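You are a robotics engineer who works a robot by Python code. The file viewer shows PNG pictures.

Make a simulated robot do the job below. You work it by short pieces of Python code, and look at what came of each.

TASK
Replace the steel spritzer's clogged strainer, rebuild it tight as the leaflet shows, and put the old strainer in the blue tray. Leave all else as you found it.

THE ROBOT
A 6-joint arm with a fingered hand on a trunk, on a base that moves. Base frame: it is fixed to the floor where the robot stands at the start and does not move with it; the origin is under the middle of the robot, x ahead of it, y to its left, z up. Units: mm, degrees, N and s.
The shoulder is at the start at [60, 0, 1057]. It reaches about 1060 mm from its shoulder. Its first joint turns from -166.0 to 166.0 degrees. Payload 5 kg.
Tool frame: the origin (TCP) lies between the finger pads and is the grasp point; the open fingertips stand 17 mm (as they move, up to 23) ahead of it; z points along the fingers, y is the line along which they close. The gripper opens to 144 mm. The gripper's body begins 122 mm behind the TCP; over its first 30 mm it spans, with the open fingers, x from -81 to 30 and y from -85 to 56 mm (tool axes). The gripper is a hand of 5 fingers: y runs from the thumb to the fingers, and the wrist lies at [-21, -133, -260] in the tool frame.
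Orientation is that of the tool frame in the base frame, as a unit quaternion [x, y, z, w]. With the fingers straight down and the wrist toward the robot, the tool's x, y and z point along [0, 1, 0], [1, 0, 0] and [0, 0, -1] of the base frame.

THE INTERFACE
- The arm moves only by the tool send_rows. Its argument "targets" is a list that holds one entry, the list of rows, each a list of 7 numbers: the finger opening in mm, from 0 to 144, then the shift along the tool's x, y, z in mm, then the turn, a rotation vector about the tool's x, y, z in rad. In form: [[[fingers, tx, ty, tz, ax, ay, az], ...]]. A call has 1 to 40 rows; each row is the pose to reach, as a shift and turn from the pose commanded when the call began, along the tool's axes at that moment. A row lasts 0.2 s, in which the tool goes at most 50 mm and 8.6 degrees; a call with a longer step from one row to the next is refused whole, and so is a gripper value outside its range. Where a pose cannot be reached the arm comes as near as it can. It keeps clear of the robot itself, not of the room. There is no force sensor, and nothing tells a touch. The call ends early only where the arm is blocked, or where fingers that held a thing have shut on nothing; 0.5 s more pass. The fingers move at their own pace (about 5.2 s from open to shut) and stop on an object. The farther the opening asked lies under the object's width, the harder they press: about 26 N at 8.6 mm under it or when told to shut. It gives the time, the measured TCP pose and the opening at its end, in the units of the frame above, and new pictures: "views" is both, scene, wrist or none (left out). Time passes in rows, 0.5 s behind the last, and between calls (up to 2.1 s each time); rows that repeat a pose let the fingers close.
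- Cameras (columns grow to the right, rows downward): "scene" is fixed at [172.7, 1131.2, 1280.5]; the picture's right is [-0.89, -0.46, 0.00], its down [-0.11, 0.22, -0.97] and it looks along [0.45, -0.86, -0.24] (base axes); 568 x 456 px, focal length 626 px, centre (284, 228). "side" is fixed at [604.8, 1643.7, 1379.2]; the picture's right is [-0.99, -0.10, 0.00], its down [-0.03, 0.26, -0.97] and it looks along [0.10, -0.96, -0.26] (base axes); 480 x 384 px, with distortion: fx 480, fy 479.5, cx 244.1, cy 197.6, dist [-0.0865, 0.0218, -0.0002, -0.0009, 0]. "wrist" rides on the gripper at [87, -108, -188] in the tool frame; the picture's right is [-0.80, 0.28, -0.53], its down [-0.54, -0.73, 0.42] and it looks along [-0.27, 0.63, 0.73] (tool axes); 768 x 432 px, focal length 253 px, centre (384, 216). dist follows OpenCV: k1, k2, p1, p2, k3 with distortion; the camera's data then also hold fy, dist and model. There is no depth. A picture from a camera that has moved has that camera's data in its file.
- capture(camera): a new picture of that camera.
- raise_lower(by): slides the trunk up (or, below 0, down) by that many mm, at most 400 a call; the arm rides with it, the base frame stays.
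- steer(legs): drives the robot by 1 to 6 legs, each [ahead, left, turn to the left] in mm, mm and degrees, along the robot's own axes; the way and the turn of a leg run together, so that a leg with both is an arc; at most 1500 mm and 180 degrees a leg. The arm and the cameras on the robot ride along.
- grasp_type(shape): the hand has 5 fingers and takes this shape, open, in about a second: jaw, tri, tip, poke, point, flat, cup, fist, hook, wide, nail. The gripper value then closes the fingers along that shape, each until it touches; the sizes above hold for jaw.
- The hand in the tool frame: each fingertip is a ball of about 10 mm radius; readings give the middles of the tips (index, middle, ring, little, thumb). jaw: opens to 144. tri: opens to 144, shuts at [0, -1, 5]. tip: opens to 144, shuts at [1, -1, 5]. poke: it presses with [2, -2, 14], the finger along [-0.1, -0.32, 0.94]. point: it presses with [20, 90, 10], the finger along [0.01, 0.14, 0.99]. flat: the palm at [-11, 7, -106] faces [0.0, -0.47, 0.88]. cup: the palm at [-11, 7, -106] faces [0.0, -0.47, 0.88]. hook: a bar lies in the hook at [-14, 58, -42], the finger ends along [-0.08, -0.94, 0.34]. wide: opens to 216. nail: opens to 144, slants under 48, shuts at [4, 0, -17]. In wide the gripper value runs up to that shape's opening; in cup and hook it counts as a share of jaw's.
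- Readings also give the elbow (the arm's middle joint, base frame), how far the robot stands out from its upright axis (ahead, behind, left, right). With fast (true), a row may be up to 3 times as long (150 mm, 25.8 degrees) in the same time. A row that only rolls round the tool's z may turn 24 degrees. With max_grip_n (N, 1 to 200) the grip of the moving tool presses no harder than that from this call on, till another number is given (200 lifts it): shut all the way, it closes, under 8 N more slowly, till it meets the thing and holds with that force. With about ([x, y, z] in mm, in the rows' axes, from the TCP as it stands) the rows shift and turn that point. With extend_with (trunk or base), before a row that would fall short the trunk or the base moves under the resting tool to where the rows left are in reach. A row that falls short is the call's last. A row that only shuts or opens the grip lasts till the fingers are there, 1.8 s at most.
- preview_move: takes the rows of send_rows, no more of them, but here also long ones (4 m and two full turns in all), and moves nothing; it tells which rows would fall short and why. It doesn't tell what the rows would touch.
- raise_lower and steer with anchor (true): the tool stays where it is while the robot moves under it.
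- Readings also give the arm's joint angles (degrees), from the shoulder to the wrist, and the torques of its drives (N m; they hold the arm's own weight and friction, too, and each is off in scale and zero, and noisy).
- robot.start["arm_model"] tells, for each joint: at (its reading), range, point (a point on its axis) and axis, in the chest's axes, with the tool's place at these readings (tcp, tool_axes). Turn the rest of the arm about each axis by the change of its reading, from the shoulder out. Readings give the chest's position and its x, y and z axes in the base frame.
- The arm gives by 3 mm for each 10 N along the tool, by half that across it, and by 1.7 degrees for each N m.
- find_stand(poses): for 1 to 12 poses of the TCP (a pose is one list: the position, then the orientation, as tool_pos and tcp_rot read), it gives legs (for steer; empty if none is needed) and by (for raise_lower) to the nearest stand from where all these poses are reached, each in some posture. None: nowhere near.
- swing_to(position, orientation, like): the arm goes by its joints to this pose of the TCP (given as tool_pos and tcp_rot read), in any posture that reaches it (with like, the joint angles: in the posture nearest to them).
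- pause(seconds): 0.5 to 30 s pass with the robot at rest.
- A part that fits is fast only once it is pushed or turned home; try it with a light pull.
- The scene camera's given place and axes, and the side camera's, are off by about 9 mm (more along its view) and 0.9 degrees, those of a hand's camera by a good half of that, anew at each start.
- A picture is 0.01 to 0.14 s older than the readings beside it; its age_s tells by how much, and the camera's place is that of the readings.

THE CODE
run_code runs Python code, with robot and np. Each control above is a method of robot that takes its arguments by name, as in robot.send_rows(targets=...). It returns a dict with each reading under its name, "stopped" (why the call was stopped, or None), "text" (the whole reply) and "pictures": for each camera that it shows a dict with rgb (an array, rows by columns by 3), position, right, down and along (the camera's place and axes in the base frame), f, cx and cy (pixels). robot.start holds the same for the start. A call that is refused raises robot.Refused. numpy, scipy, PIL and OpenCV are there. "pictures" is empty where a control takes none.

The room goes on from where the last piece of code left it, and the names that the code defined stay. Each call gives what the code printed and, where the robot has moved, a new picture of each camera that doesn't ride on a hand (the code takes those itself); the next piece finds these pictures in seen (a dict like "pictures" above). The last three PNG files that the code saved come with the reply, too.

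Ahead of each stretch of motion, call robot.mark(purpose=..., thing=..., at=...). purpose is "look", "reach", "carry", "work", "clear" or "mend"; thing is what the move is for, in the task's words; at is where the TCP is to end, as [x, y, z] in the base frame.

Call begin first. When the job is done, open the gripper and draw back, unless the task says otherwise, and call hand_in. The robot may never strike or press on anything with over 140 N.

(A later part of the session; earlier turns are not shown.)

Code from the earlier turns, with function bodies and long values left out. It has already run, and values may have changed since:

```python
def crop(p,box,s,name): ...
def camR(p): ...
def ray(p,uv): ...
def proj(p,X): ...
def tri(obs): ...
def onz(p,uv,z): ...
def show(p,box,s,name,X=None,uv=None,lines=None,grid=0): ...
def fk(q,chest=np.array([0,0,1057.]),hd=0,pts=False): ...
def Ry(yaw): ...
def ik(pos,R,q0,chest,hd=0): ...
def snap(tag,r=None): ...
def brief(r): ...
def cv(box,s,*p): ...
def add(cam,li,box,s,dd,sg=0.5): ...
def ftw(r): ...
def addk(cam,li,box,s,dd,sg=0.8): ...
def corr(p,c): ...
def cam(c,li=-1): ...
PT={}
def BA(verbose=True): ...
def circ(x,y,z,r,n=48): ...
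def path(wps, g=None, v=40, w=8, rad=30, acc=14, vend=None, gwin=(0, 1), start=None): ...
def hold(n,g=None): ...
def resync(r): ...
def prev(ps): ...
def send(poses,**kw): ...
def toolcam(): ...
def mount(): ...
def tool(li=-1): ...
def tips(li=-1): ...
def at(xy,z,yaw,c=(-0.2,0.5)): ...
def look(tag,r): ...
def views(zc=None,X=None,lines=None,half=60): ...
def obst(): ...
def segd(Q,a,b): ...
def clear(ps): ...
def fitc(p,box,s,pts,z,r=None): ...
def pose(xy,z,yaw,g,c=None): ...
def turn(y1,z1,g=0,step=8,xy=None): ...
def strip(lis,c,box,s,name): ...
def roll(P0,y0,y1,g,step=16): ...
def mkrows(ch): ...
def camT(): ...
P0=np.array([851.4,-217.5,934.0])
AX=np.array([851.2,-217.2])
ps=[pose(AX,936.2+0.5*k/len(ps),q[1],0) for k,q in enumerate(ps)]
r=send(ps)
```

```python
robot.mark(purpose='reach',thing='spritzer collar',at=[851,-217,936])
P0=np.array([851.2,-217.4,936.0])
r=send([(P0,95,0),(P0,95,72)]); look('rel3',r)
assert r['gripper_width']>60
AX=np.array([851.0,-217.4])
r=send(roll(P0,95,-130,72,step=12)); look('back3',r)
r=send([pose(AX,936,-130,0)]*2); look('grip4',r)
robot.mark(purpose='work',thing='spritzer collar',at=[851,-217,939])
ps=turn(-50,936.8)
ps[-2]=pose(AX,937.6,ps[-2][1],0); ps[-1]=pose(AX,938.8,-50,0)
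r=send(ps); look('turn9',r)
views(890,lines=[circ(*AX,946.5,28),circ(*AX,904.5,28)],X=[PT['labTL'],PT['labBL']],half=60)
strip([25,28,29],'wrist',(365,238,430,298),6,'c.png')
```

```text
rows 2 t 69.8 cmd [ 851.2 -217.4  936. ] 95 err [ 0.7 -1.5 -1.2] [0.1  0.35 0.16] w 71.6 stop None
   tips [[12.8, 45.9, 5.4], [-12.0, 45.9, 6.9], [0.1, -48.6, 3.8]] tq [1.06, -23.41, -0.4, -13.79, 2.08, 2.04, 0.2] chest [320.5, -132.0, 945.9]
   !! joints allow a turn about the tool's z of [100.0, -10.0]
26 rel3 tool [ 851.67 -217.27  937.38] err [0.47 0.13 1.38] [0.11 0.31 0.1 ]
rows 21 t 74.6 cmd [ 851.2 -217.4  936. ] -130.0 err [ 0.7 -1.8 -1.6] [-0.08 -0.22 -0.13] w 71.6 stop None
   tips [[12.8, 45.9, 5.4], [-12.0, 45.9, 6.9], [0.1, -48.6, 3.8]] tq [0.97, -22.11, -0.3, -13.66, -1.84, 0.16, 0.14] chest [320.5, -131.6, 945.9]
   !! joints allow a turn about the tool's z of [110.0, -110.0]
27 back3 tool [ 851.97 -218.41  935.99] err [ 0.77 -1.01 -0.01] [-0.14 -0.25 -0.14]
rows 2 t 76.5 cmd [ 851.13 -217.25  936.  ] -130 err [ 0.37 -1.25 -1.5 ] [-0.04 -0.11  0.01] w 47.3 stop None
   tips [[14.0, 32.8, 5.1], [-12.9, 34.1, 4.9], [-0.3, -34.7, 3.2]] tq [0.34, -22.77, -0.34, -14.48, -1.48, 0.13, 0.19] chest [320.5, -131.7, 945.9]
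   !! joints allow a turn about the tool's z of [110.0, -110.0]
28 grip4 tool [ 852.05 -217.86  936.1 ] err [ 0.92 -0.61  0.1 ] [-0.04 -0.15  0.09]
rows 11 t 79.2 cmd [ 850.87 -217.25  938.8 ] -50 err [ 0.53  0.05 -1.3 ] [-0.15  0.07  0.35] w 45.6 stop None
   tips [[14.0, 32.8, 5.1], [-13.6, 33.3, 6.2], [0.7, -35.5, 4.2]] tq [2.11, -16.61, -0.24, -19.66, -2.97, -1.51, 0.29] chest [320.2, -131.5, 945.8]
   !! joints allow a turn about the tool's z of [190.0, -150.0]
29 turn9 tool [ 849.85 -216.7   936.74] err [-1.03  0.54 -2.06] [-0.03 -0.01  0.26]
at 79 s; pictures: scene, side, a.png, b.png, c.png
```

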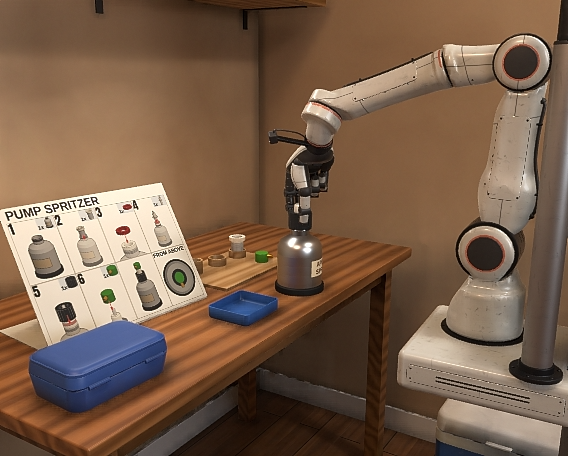

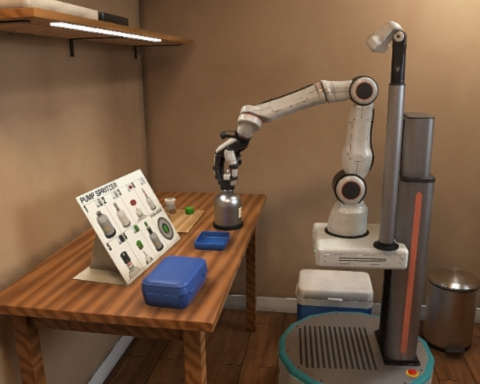

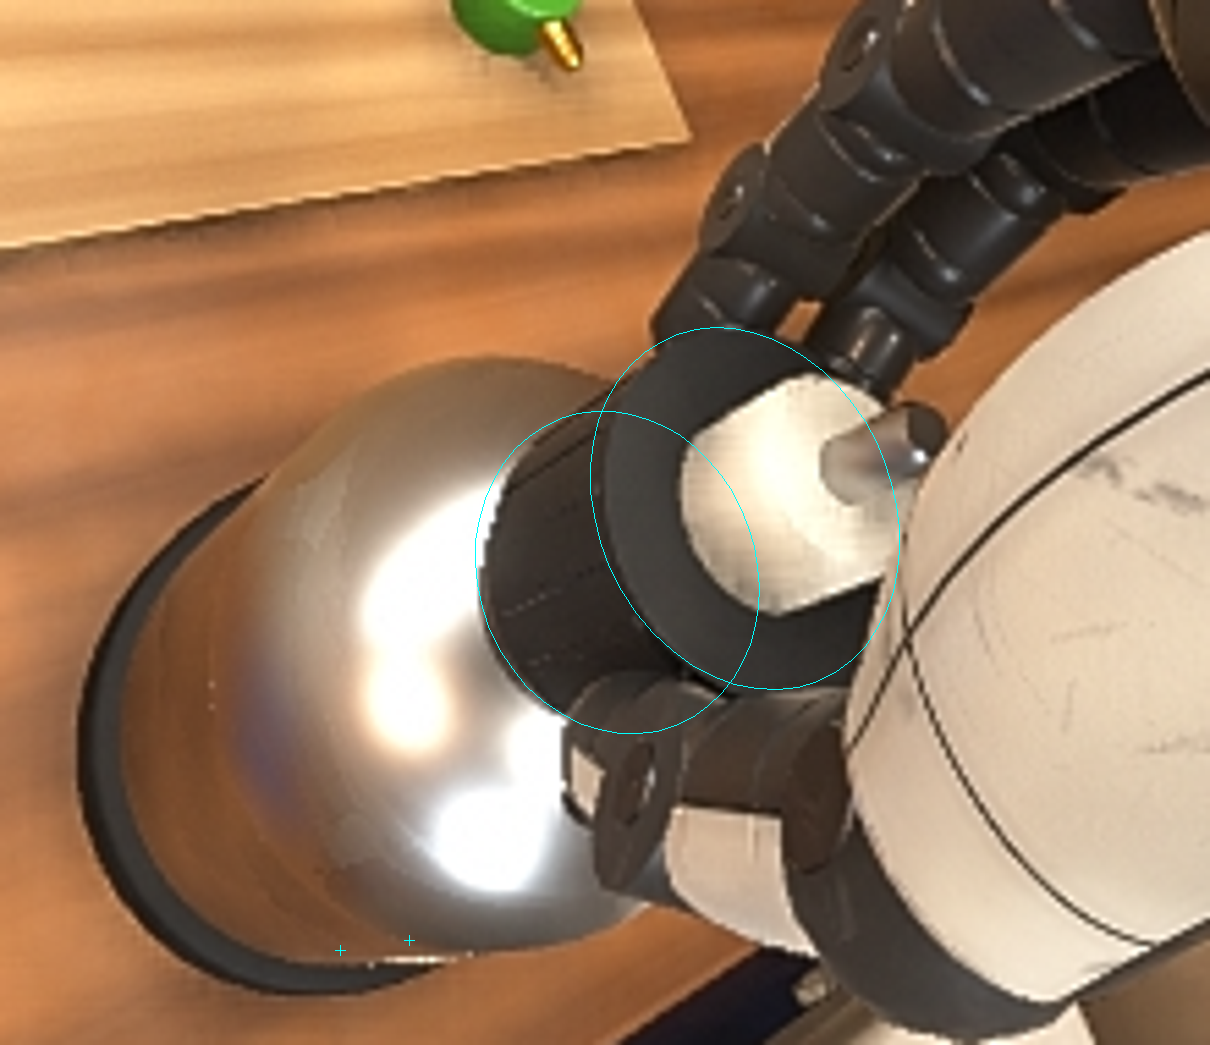

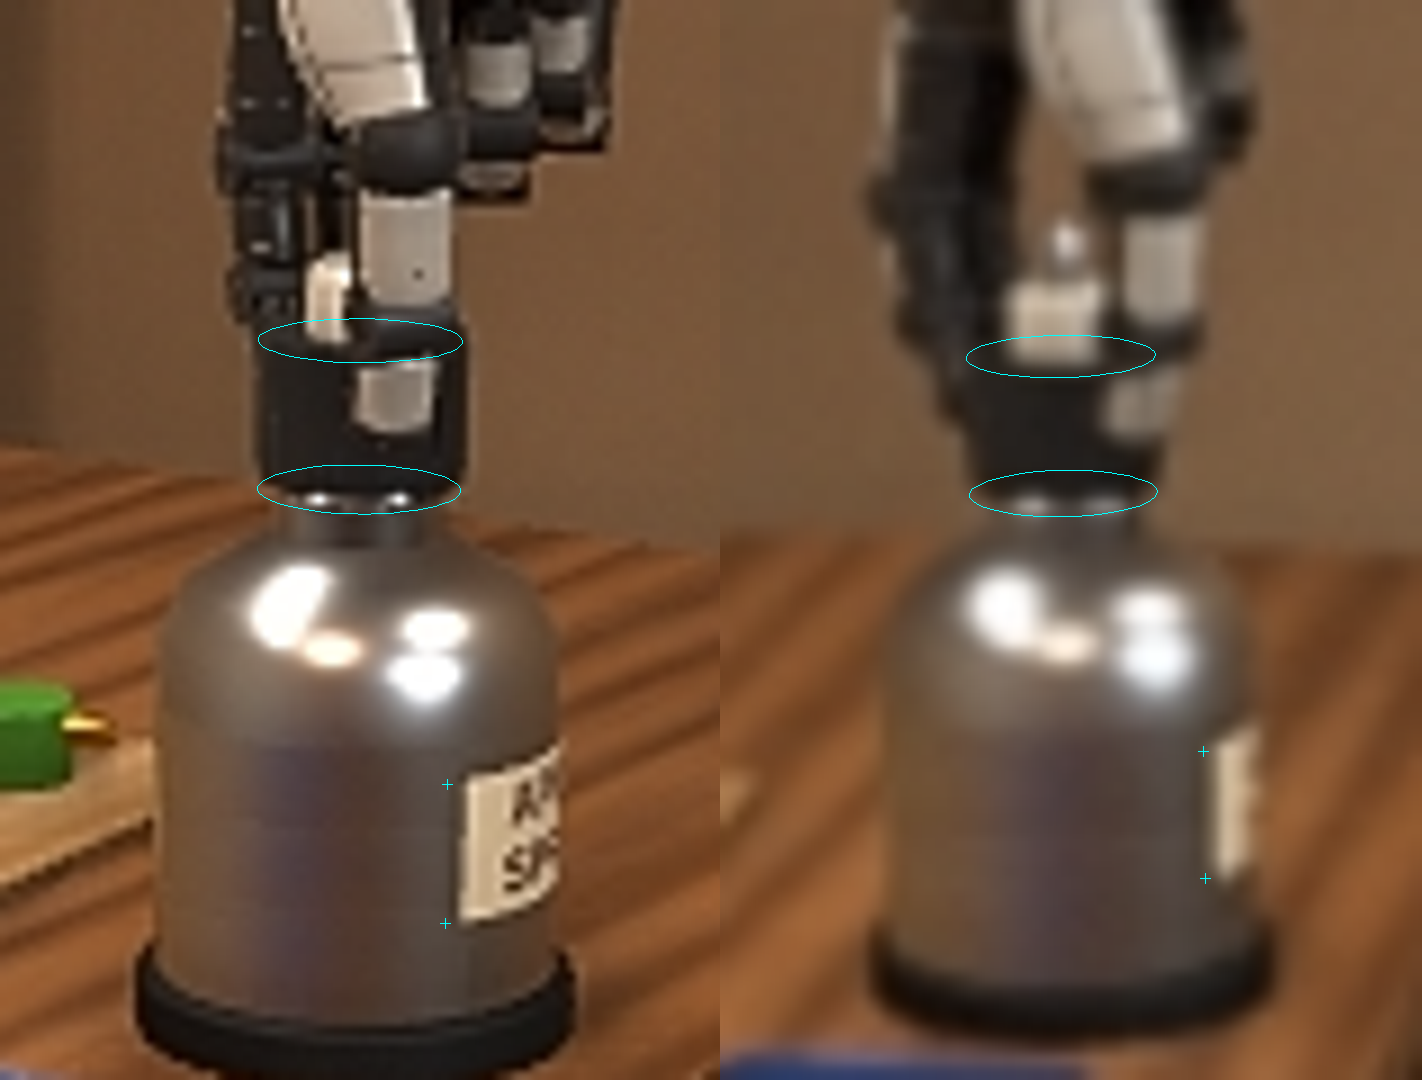

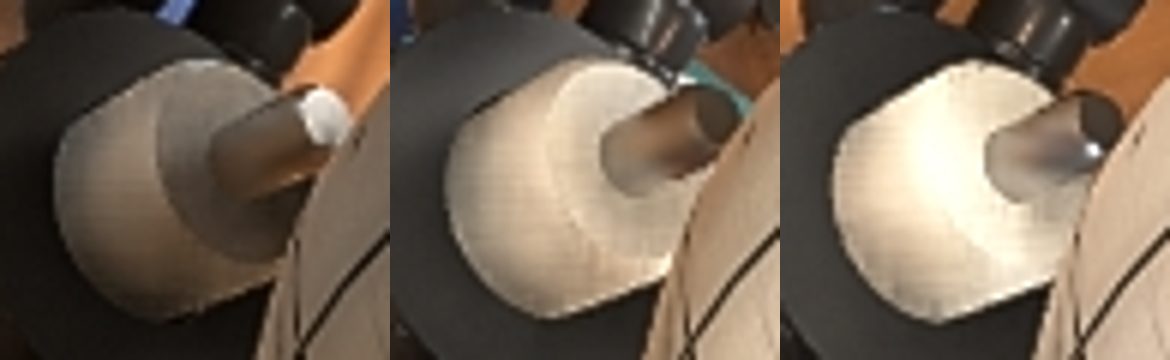

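```python
ps=turn(28,938)
ps=[pose(AX,937.8+0.5*k/len(ps),q[1],0) for k,q in enumerate(ps)]
ps[-2]=pose(AX,938.8,ps[-2][1],0); ps[-1]=pose(AX,939.7,28,0)
r=send(ps); look('turn10',r)
views(890,lines=[circ(*AX,946.5,28),circ(*AX,904.5,28)],X=[PT['labTL'],PT['labBL']],half=60)
strip([28,29,30],'wrist',(365,238,430,298),6,'c.png')
```

```text
rows 11 t 81.9 cmd [ 850.82 -217.49  939.7 ] 28 err [-0.62  0.39 -2.3 ] [-0.04  0.16  0.25] w 45.4 stop None
   tips [[13.3, 32.2, 5.7], [-13.6, 33.3, 6.2], [0.7, -35.5, 4.2]] tq [2.18, -19.32, -0.49, -20.87, 2.46, -0.73, 0.08] chest [320.2, -131.8, 945.8]
   !! joints allow a turn about the tool's z of [260.0, -70.0]
30 turn10 tool [ 849.33 -218.18  938.4 ] err [-1.5  -0.69 -1.3 ] [-0.05  0.11  0.18]
at 82 s; pictures: scene, side, a.png, b.png, c.png
```

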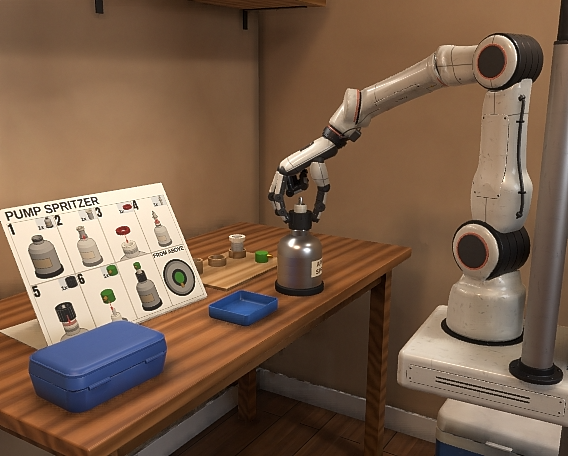

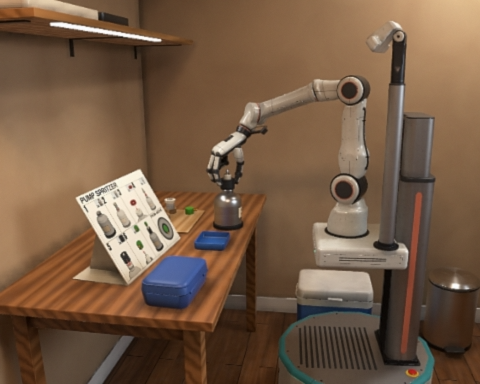

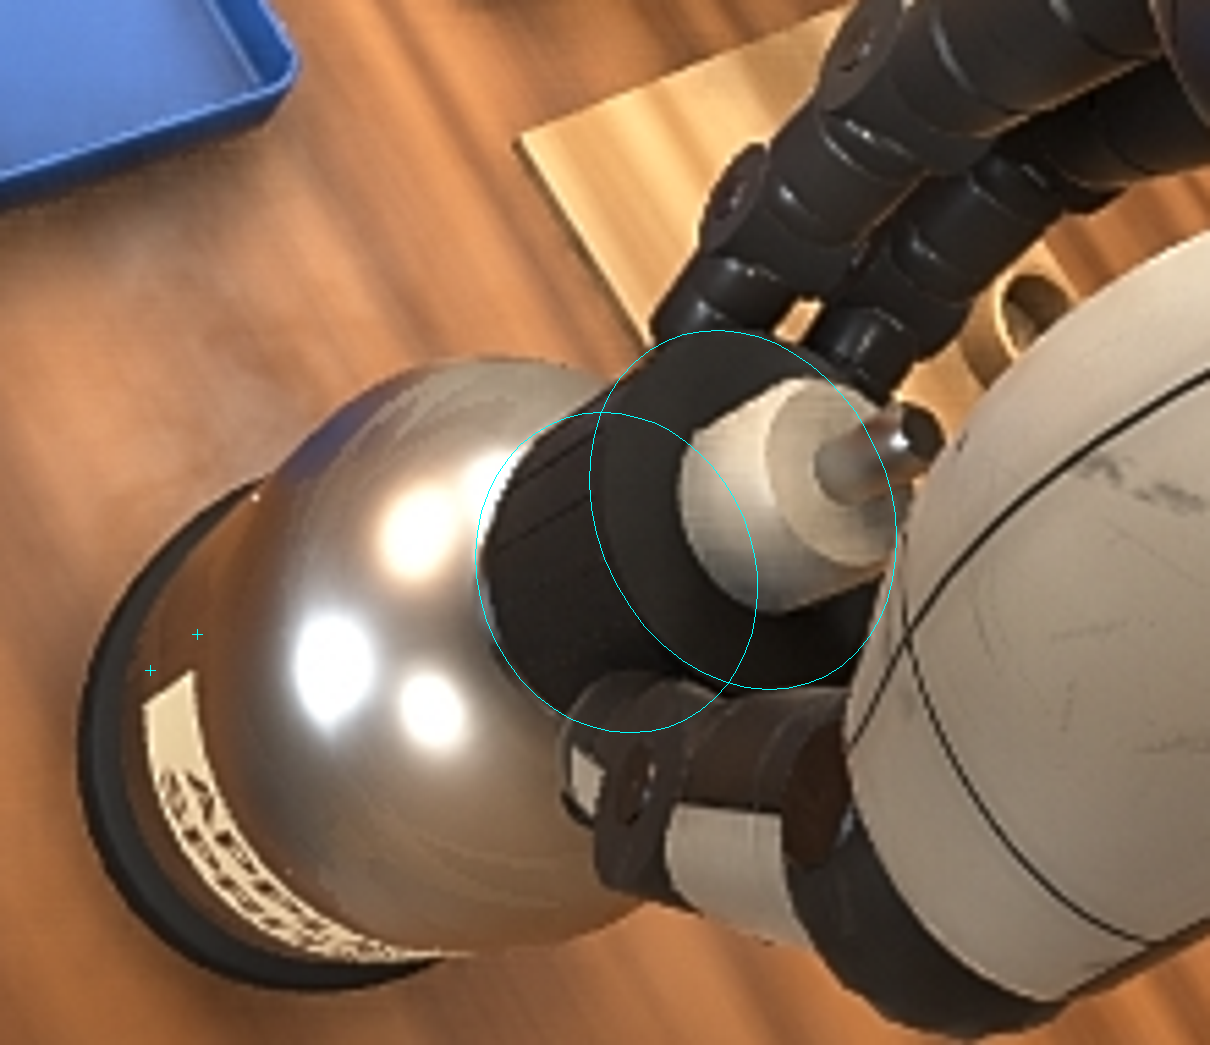

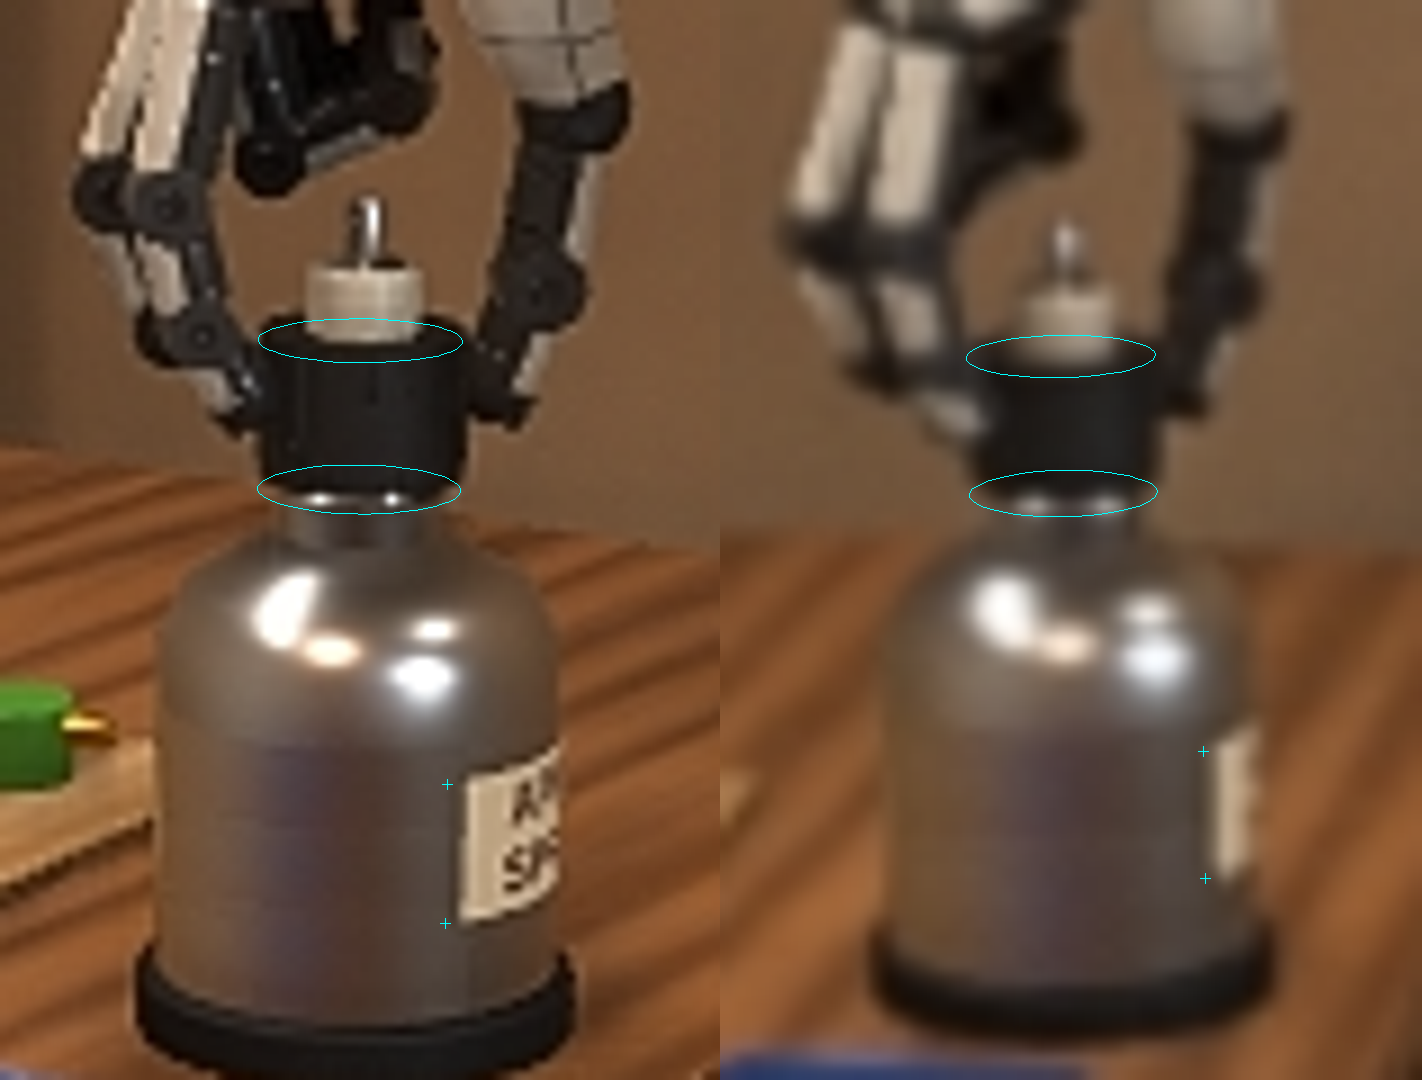

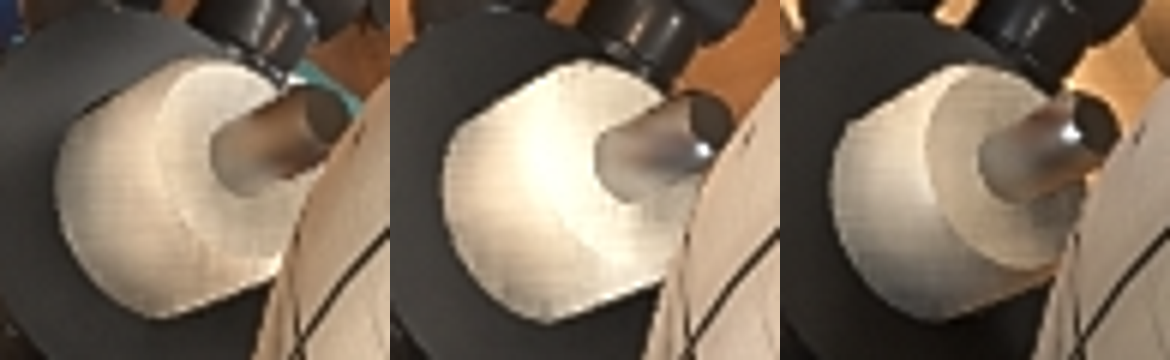

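```python
for ye in (114,112,110,108,105,100):
    ps=turn(ye,938)
    ps=[pose(AX,938.3+0.5*k/len(ps),q[1],0) for k,q in enumerate(ps)]
    ps[-1]=pose(AX,940.6,ye,0)
    if 'would fall short' not in prev(ps): break
print(ye)
r=send(ps); look('turn11',r); print(r['joint angles'])
views(890,lines=[circ(*AX,946.5,28),circ(*AX,904.5,28)],X=[PT['labTL'],PT['labBL']],half=60)
strip([29,30,31],'wrist',(365,238,430,298),6,'c.png')
```

```text
108
rows 11 t 84.3 cmd [ 851.06 -217.59  940.6 ] 108 err [ 0.14 -0.21 -2.2 ] [-0.74 -0.46 -0.75] w 45.7 stop None
   tips [[12.8, 32.8, 5.6], [-11.6, 33.5, 4.5], [0.7, -35.5, 4.2]] tq [-0.55, -24.54, -0.42, -16.09, 3.12, 2.2, -0.1] chest [320.3, -132.1, 945.9]
   !! joints allow a turn about the tool's z of [340.0, 0.0]
31 turn11 tool [ 849.58 -217.58  938.73] err [-1.48  0.01 -1.87] [-0.74 -0.42 -0.71]
[21.1, 20.1, 0.0, 84.1, -14.4, 122.7, -172.3]
at 84 s; pictures: scene, side, a.png, b.png, c.png
```

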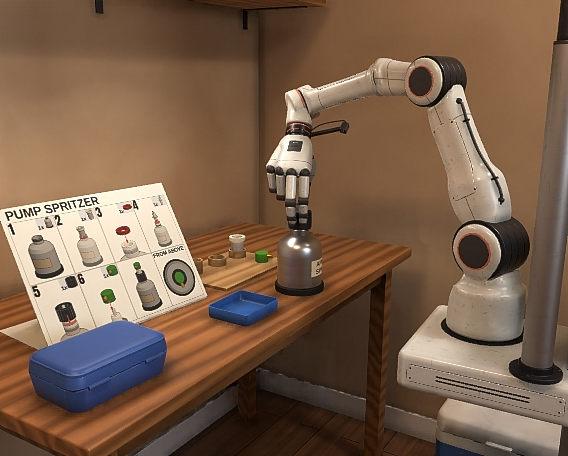

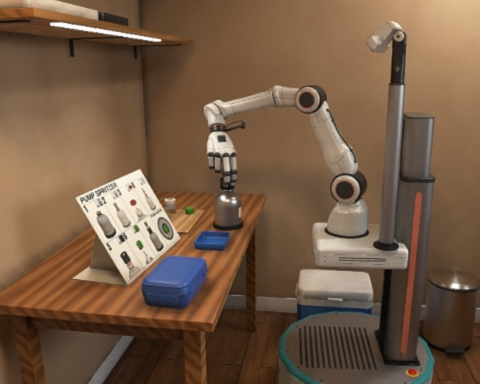

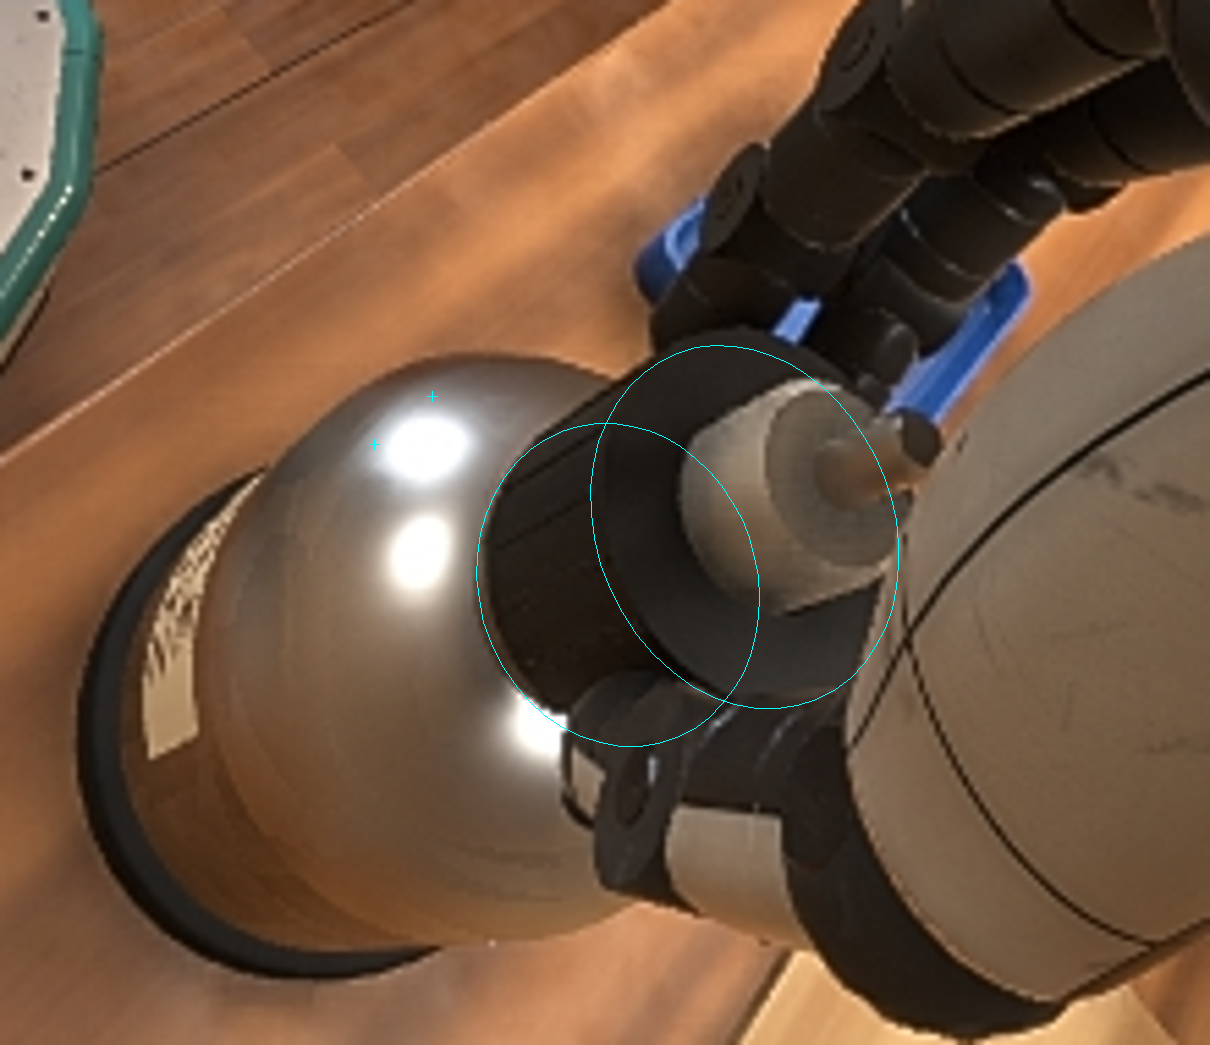

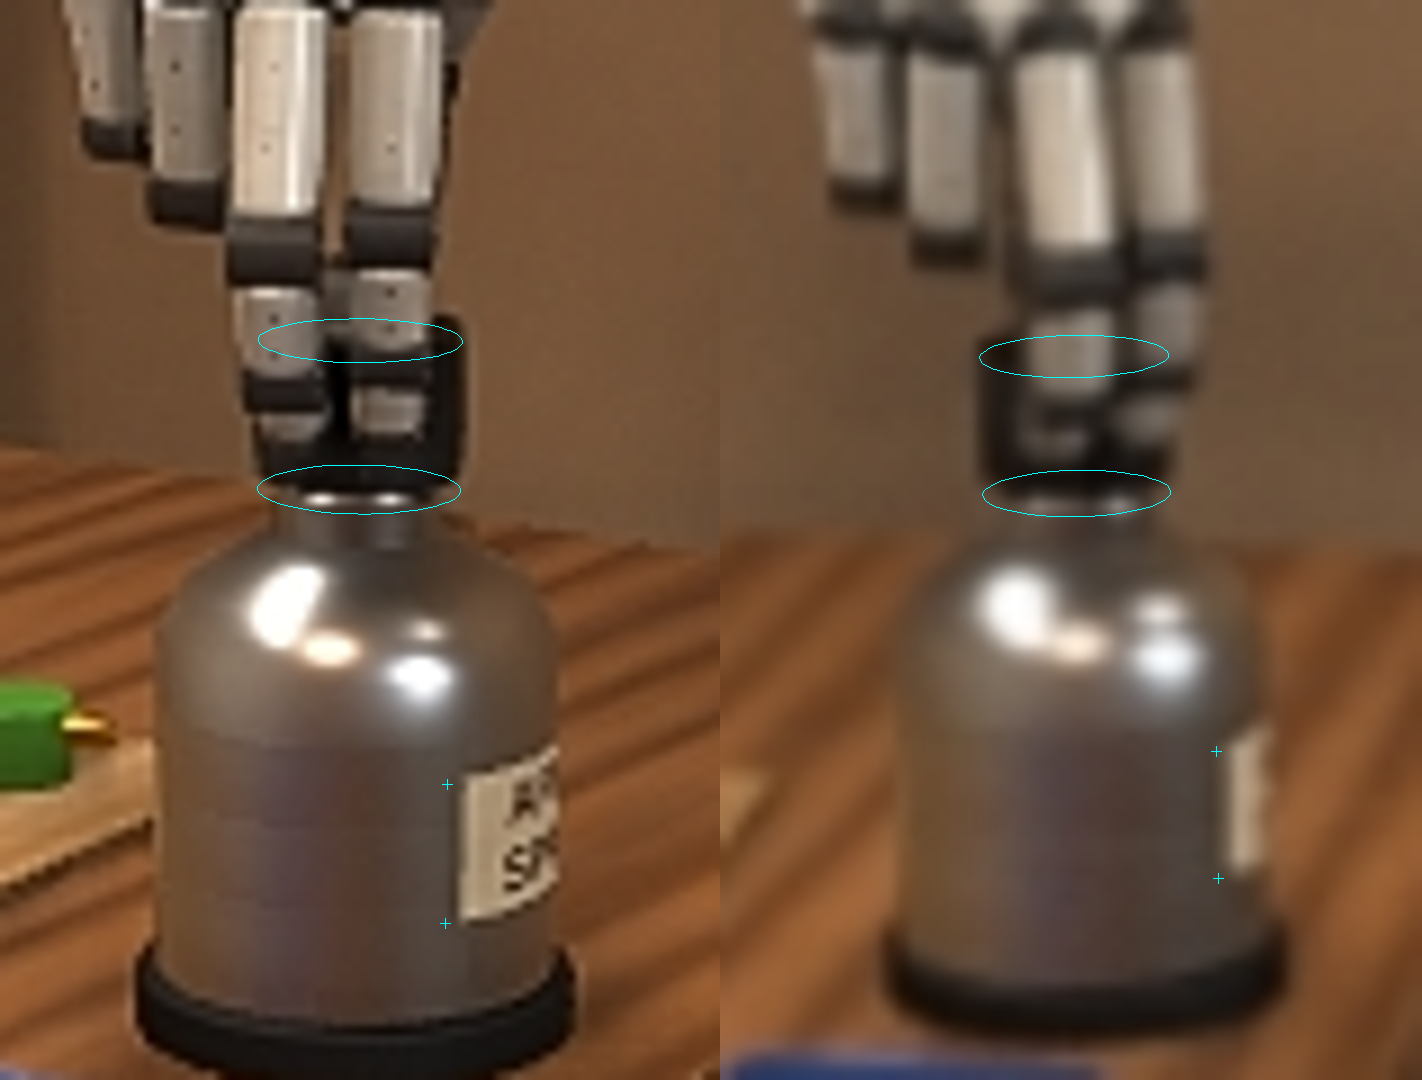

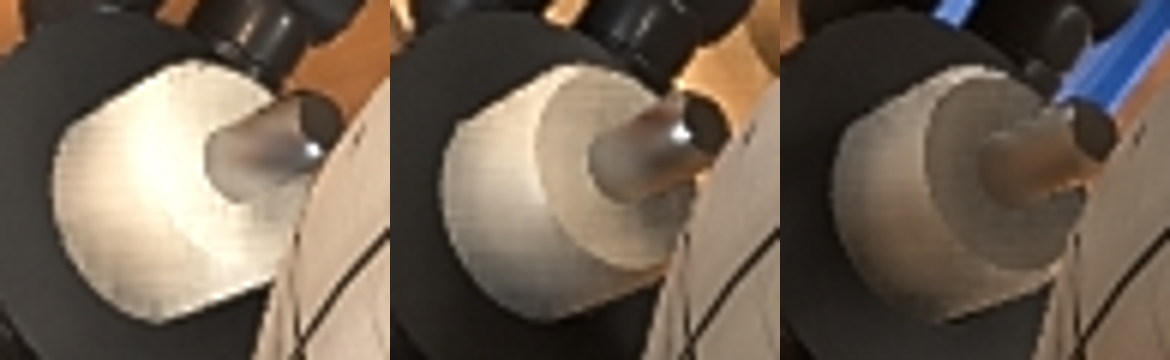

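```python
robot.mark(purpose='reach',thing='spritzer collar',at=[851,-217,938])
P0=np.array([851.0,-217.4,938.0])
r=send([(P0,106,0),(P0,106,72)]); look('rel4',r)
assert r['gripper_width']>60
r=send(roll(P0,106,-130,72,step=12)); look('back4',r)
views(890,lines=[circ(*AX,950.5,28),circ(*AX,908.5,28)],X=[PT['labTL'],PT['labBL']],half=60)
strip([27,31,32,33],'wrist',(365,238,430,298),6,'c.png')
```

```text
rows 2 t 85.9 cmd [ 851.  -217.4  938. ] 106 err [ 0.6 -0.6  0.3] [-0.11 -0.02  0.21] w 71.8 stop None
   tips [[12.4, 45.6, 5.6], [-13.7, 45.7, 6.5], [-0.2, -47.7, 3.8]] tq [0.86, -23.79, -0.33, -13.7, 1.87, 2.06, 0.15] chest [320.6, -132.0, 945.9]
   !! joints allow a turn about the tool's z of [110.0, 0.0]
32 rel4 tool [ 850.38 -216.49  938.79] err [-0.62  0.91  0.79] [-0.19 -0.03  0.33]
rows 22 t 90.8 cmd [ 851.  -217.4  938. ] -130.0 err [-1.1 -1.4  0.7] [-0.11  0.04  0.12] w 71.9 stop None
   tips [[12.4, 45.6, 5.6], [-13.7, 45.7, 6.5], [-0.2, -47.7, 3.8]] tq [1.2, -22.27, -0.25, -14.02, -1.78, 0.01, 0.15] chest [320.5, -131.7, 945.9]
   !! joints allow a turn about the tool's z of [110.0, -230.0]
33 back4 tool [ 851.13 -219.19  938.2 ] err [ 0.13 -1.79  0.2 ] [0.01 0.12 0.15]
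at 91 s; pictures: scene, side, a.png, b.png, c.png
```

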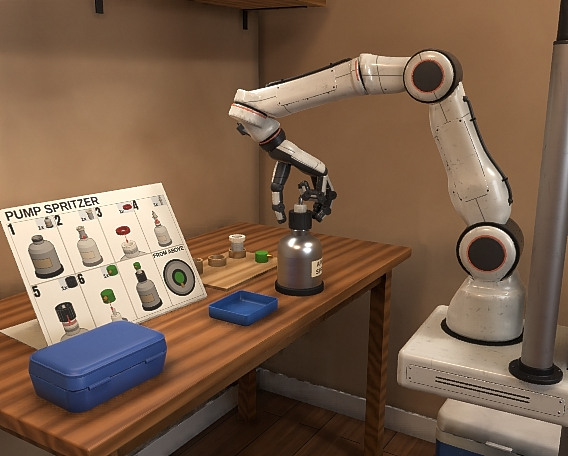

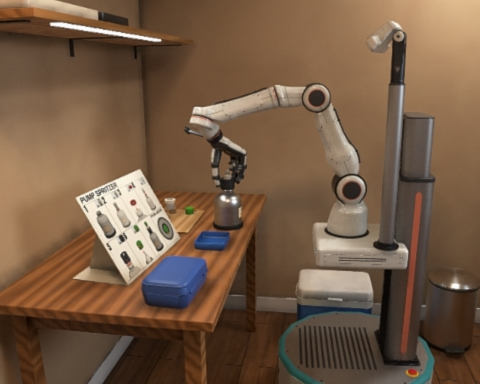

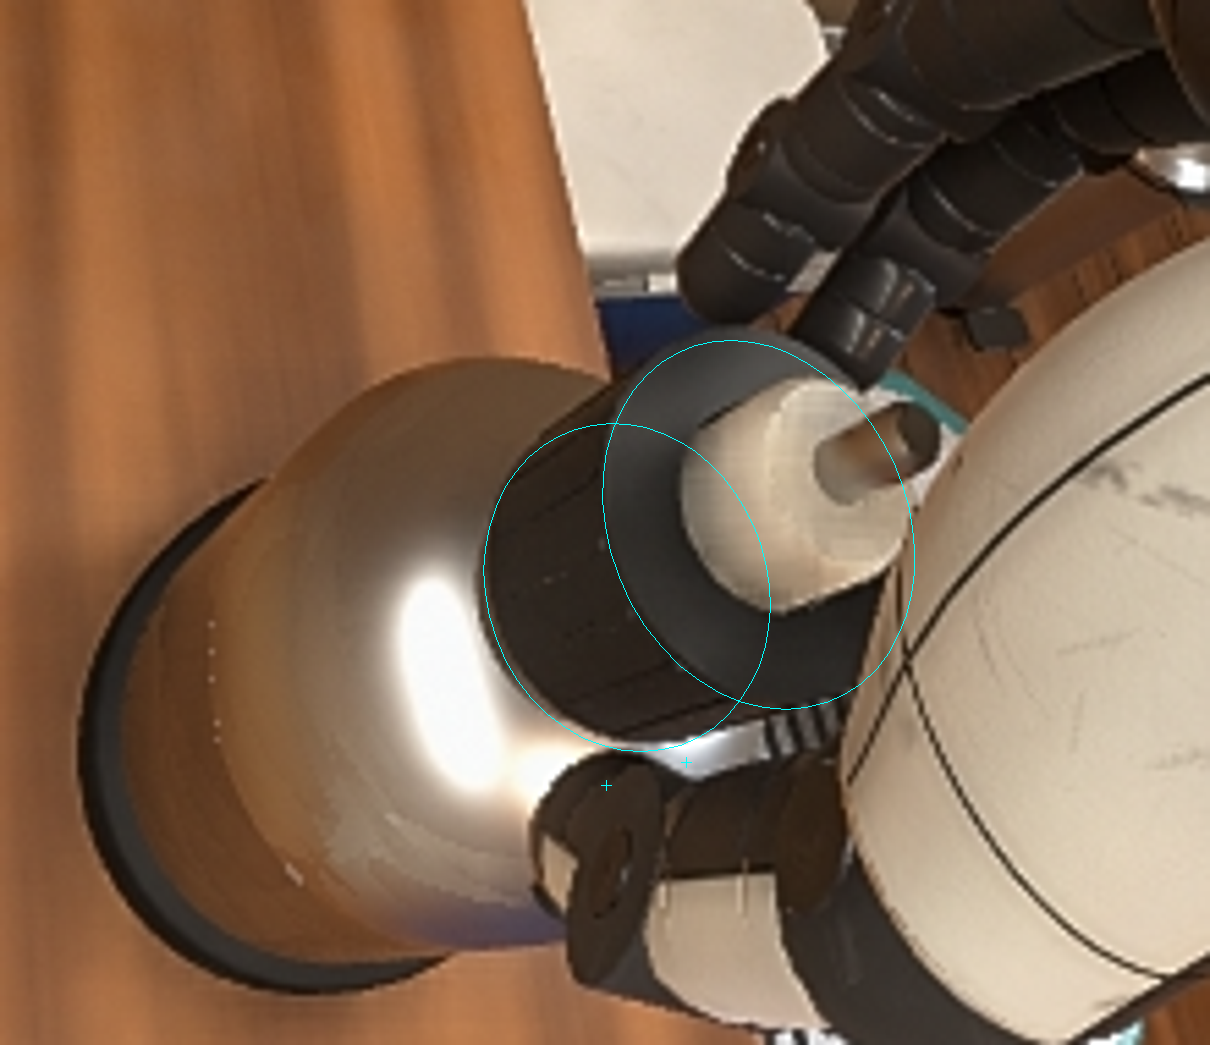

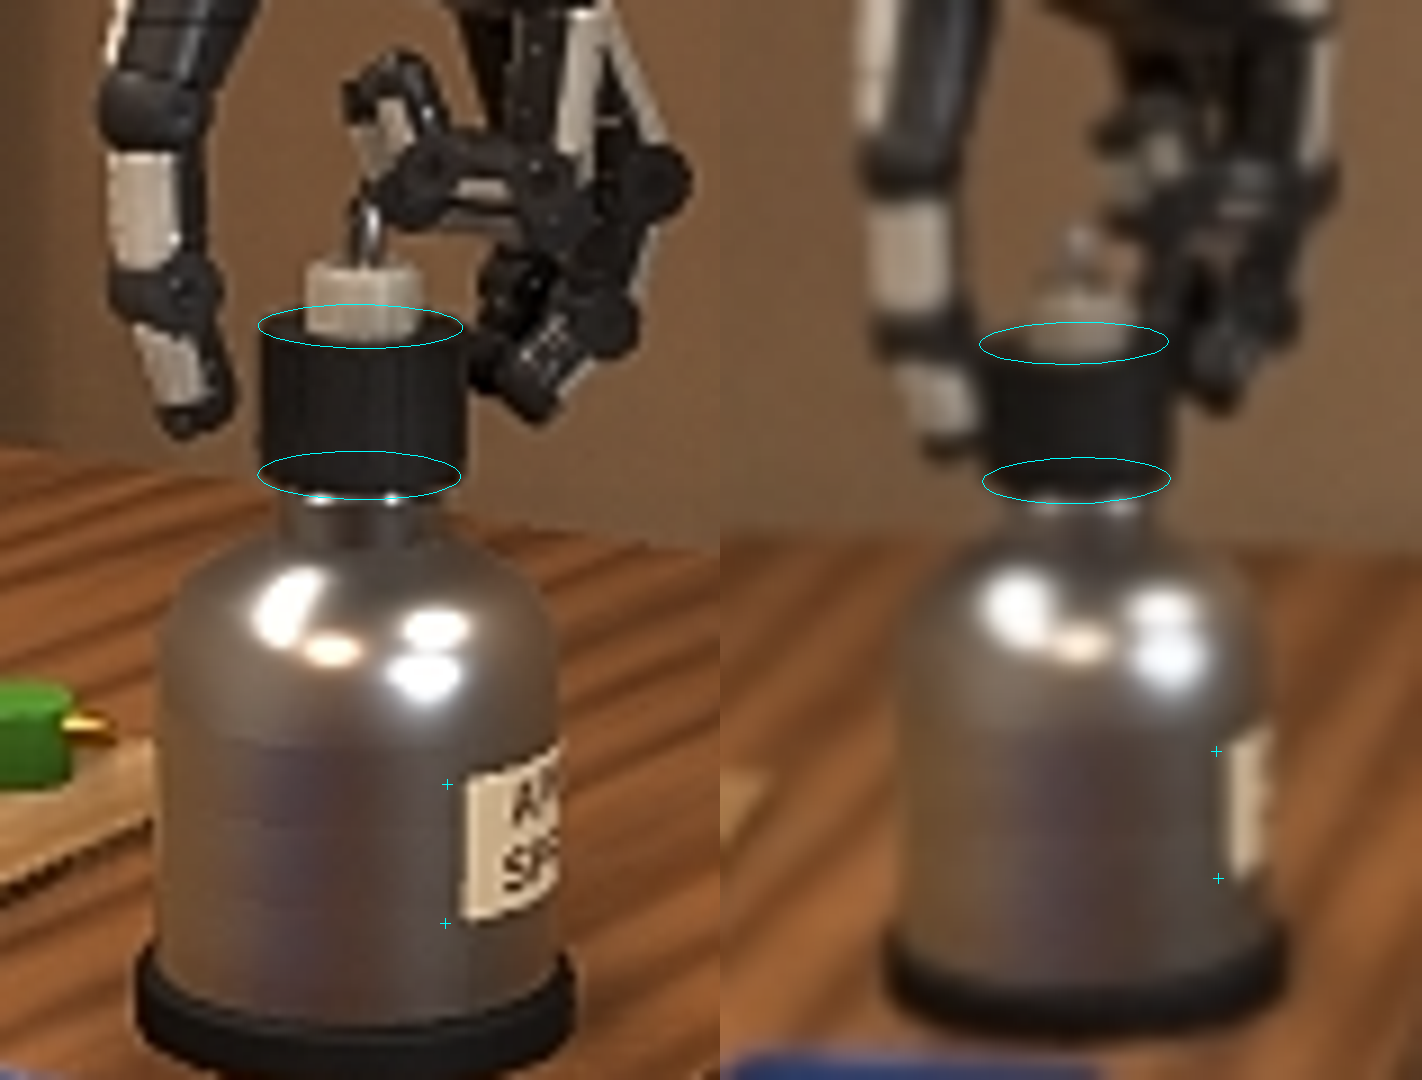

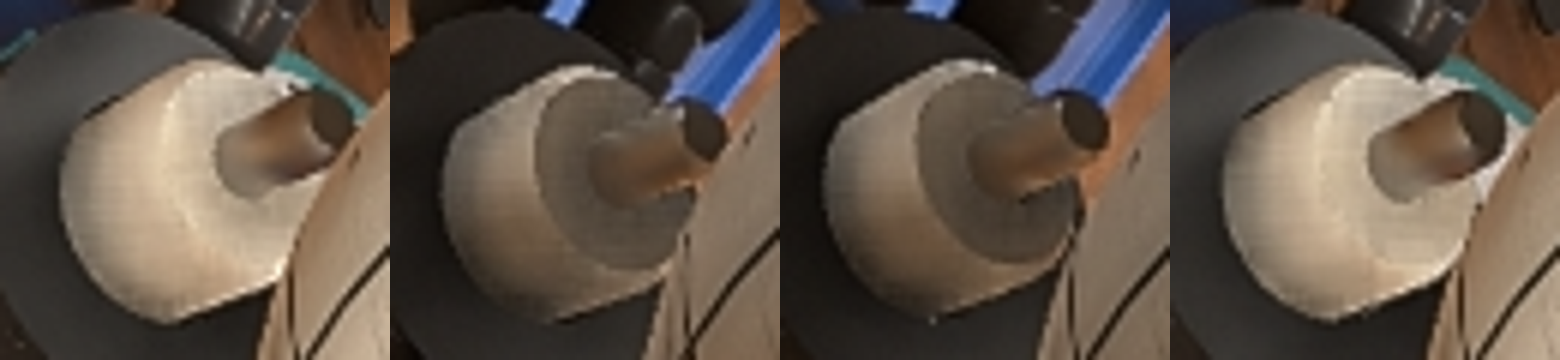

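```python
AX=np.array([850.8,-217.5])
r=send([pose(AX,938,-130,0)]*2); look('grip5',r)
robot.mark(purpose='work',thing='spritzer collar',at=[851,-217,941])
ps=turn(-40,939.3)
ps[-2]=pose(AX,940,ps[-2][1],0); ps[-1]=pose(AX,941,-40,0)
r=send(ps); look('turn12',r)
views(890,lines=[circ(*AX,950.5,28),circ(*AX,908.5,28)],X=[PT['labTL'],PT['labBL']],half=60)
strip([33,34,35],'wrist',(365,238,430,298),6,'c.png')
```

```text
rows 2 t 92.7 cmd [ 850.93 -217.35  938.  ] -130 err [-0.03 -0.85  0.3 ] [-0.1   0.4   0.12] w 46.8 stop None
   tips [[12.7, 33.1, 5.8], [-13.3, 32.9, 6.4], [-0.3, -37.3, 3.5]] tq [-0.1, -22.02, -0.18, -14.34, -1.51, 0.01, 0.15] chest [320.4, -131.7, 945.9]
   !! joints allow a turn about the tool's z of [110.0, -230.0]
34 grip5 tool [ 849.85 -218.15  937.42] err [-1.08 -0.8  -0.58] [-0.22  0.28  0.17]
rows 13 t 95.6 cmd [ 850.65 -217.37  941.  ] -40 err [-0.05 -0.43 -2.3 ] [-0.2   0.16  0.05] w 46.3 stop None
   tips [[11.7, 33.1, 6.4], [-13.3, 32.9, 6.4], [-0.3, -37.3, 3.5]] tq [0.61, -16.14, -0.46, -20.73, -1.38, -2.4, 0.43] chest [319.7, -132.5, 944.4]
   !! joints allow a turn about the tool's z of [200.0, -140.0]
35 turn12 tool [ 849.28 -216.42  939.83] err [-1.36  0.95 -1.17] [-0.15  0.07  0.02]
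at 96 s; pictures: scene, side, a.png, b.png, c.png
```

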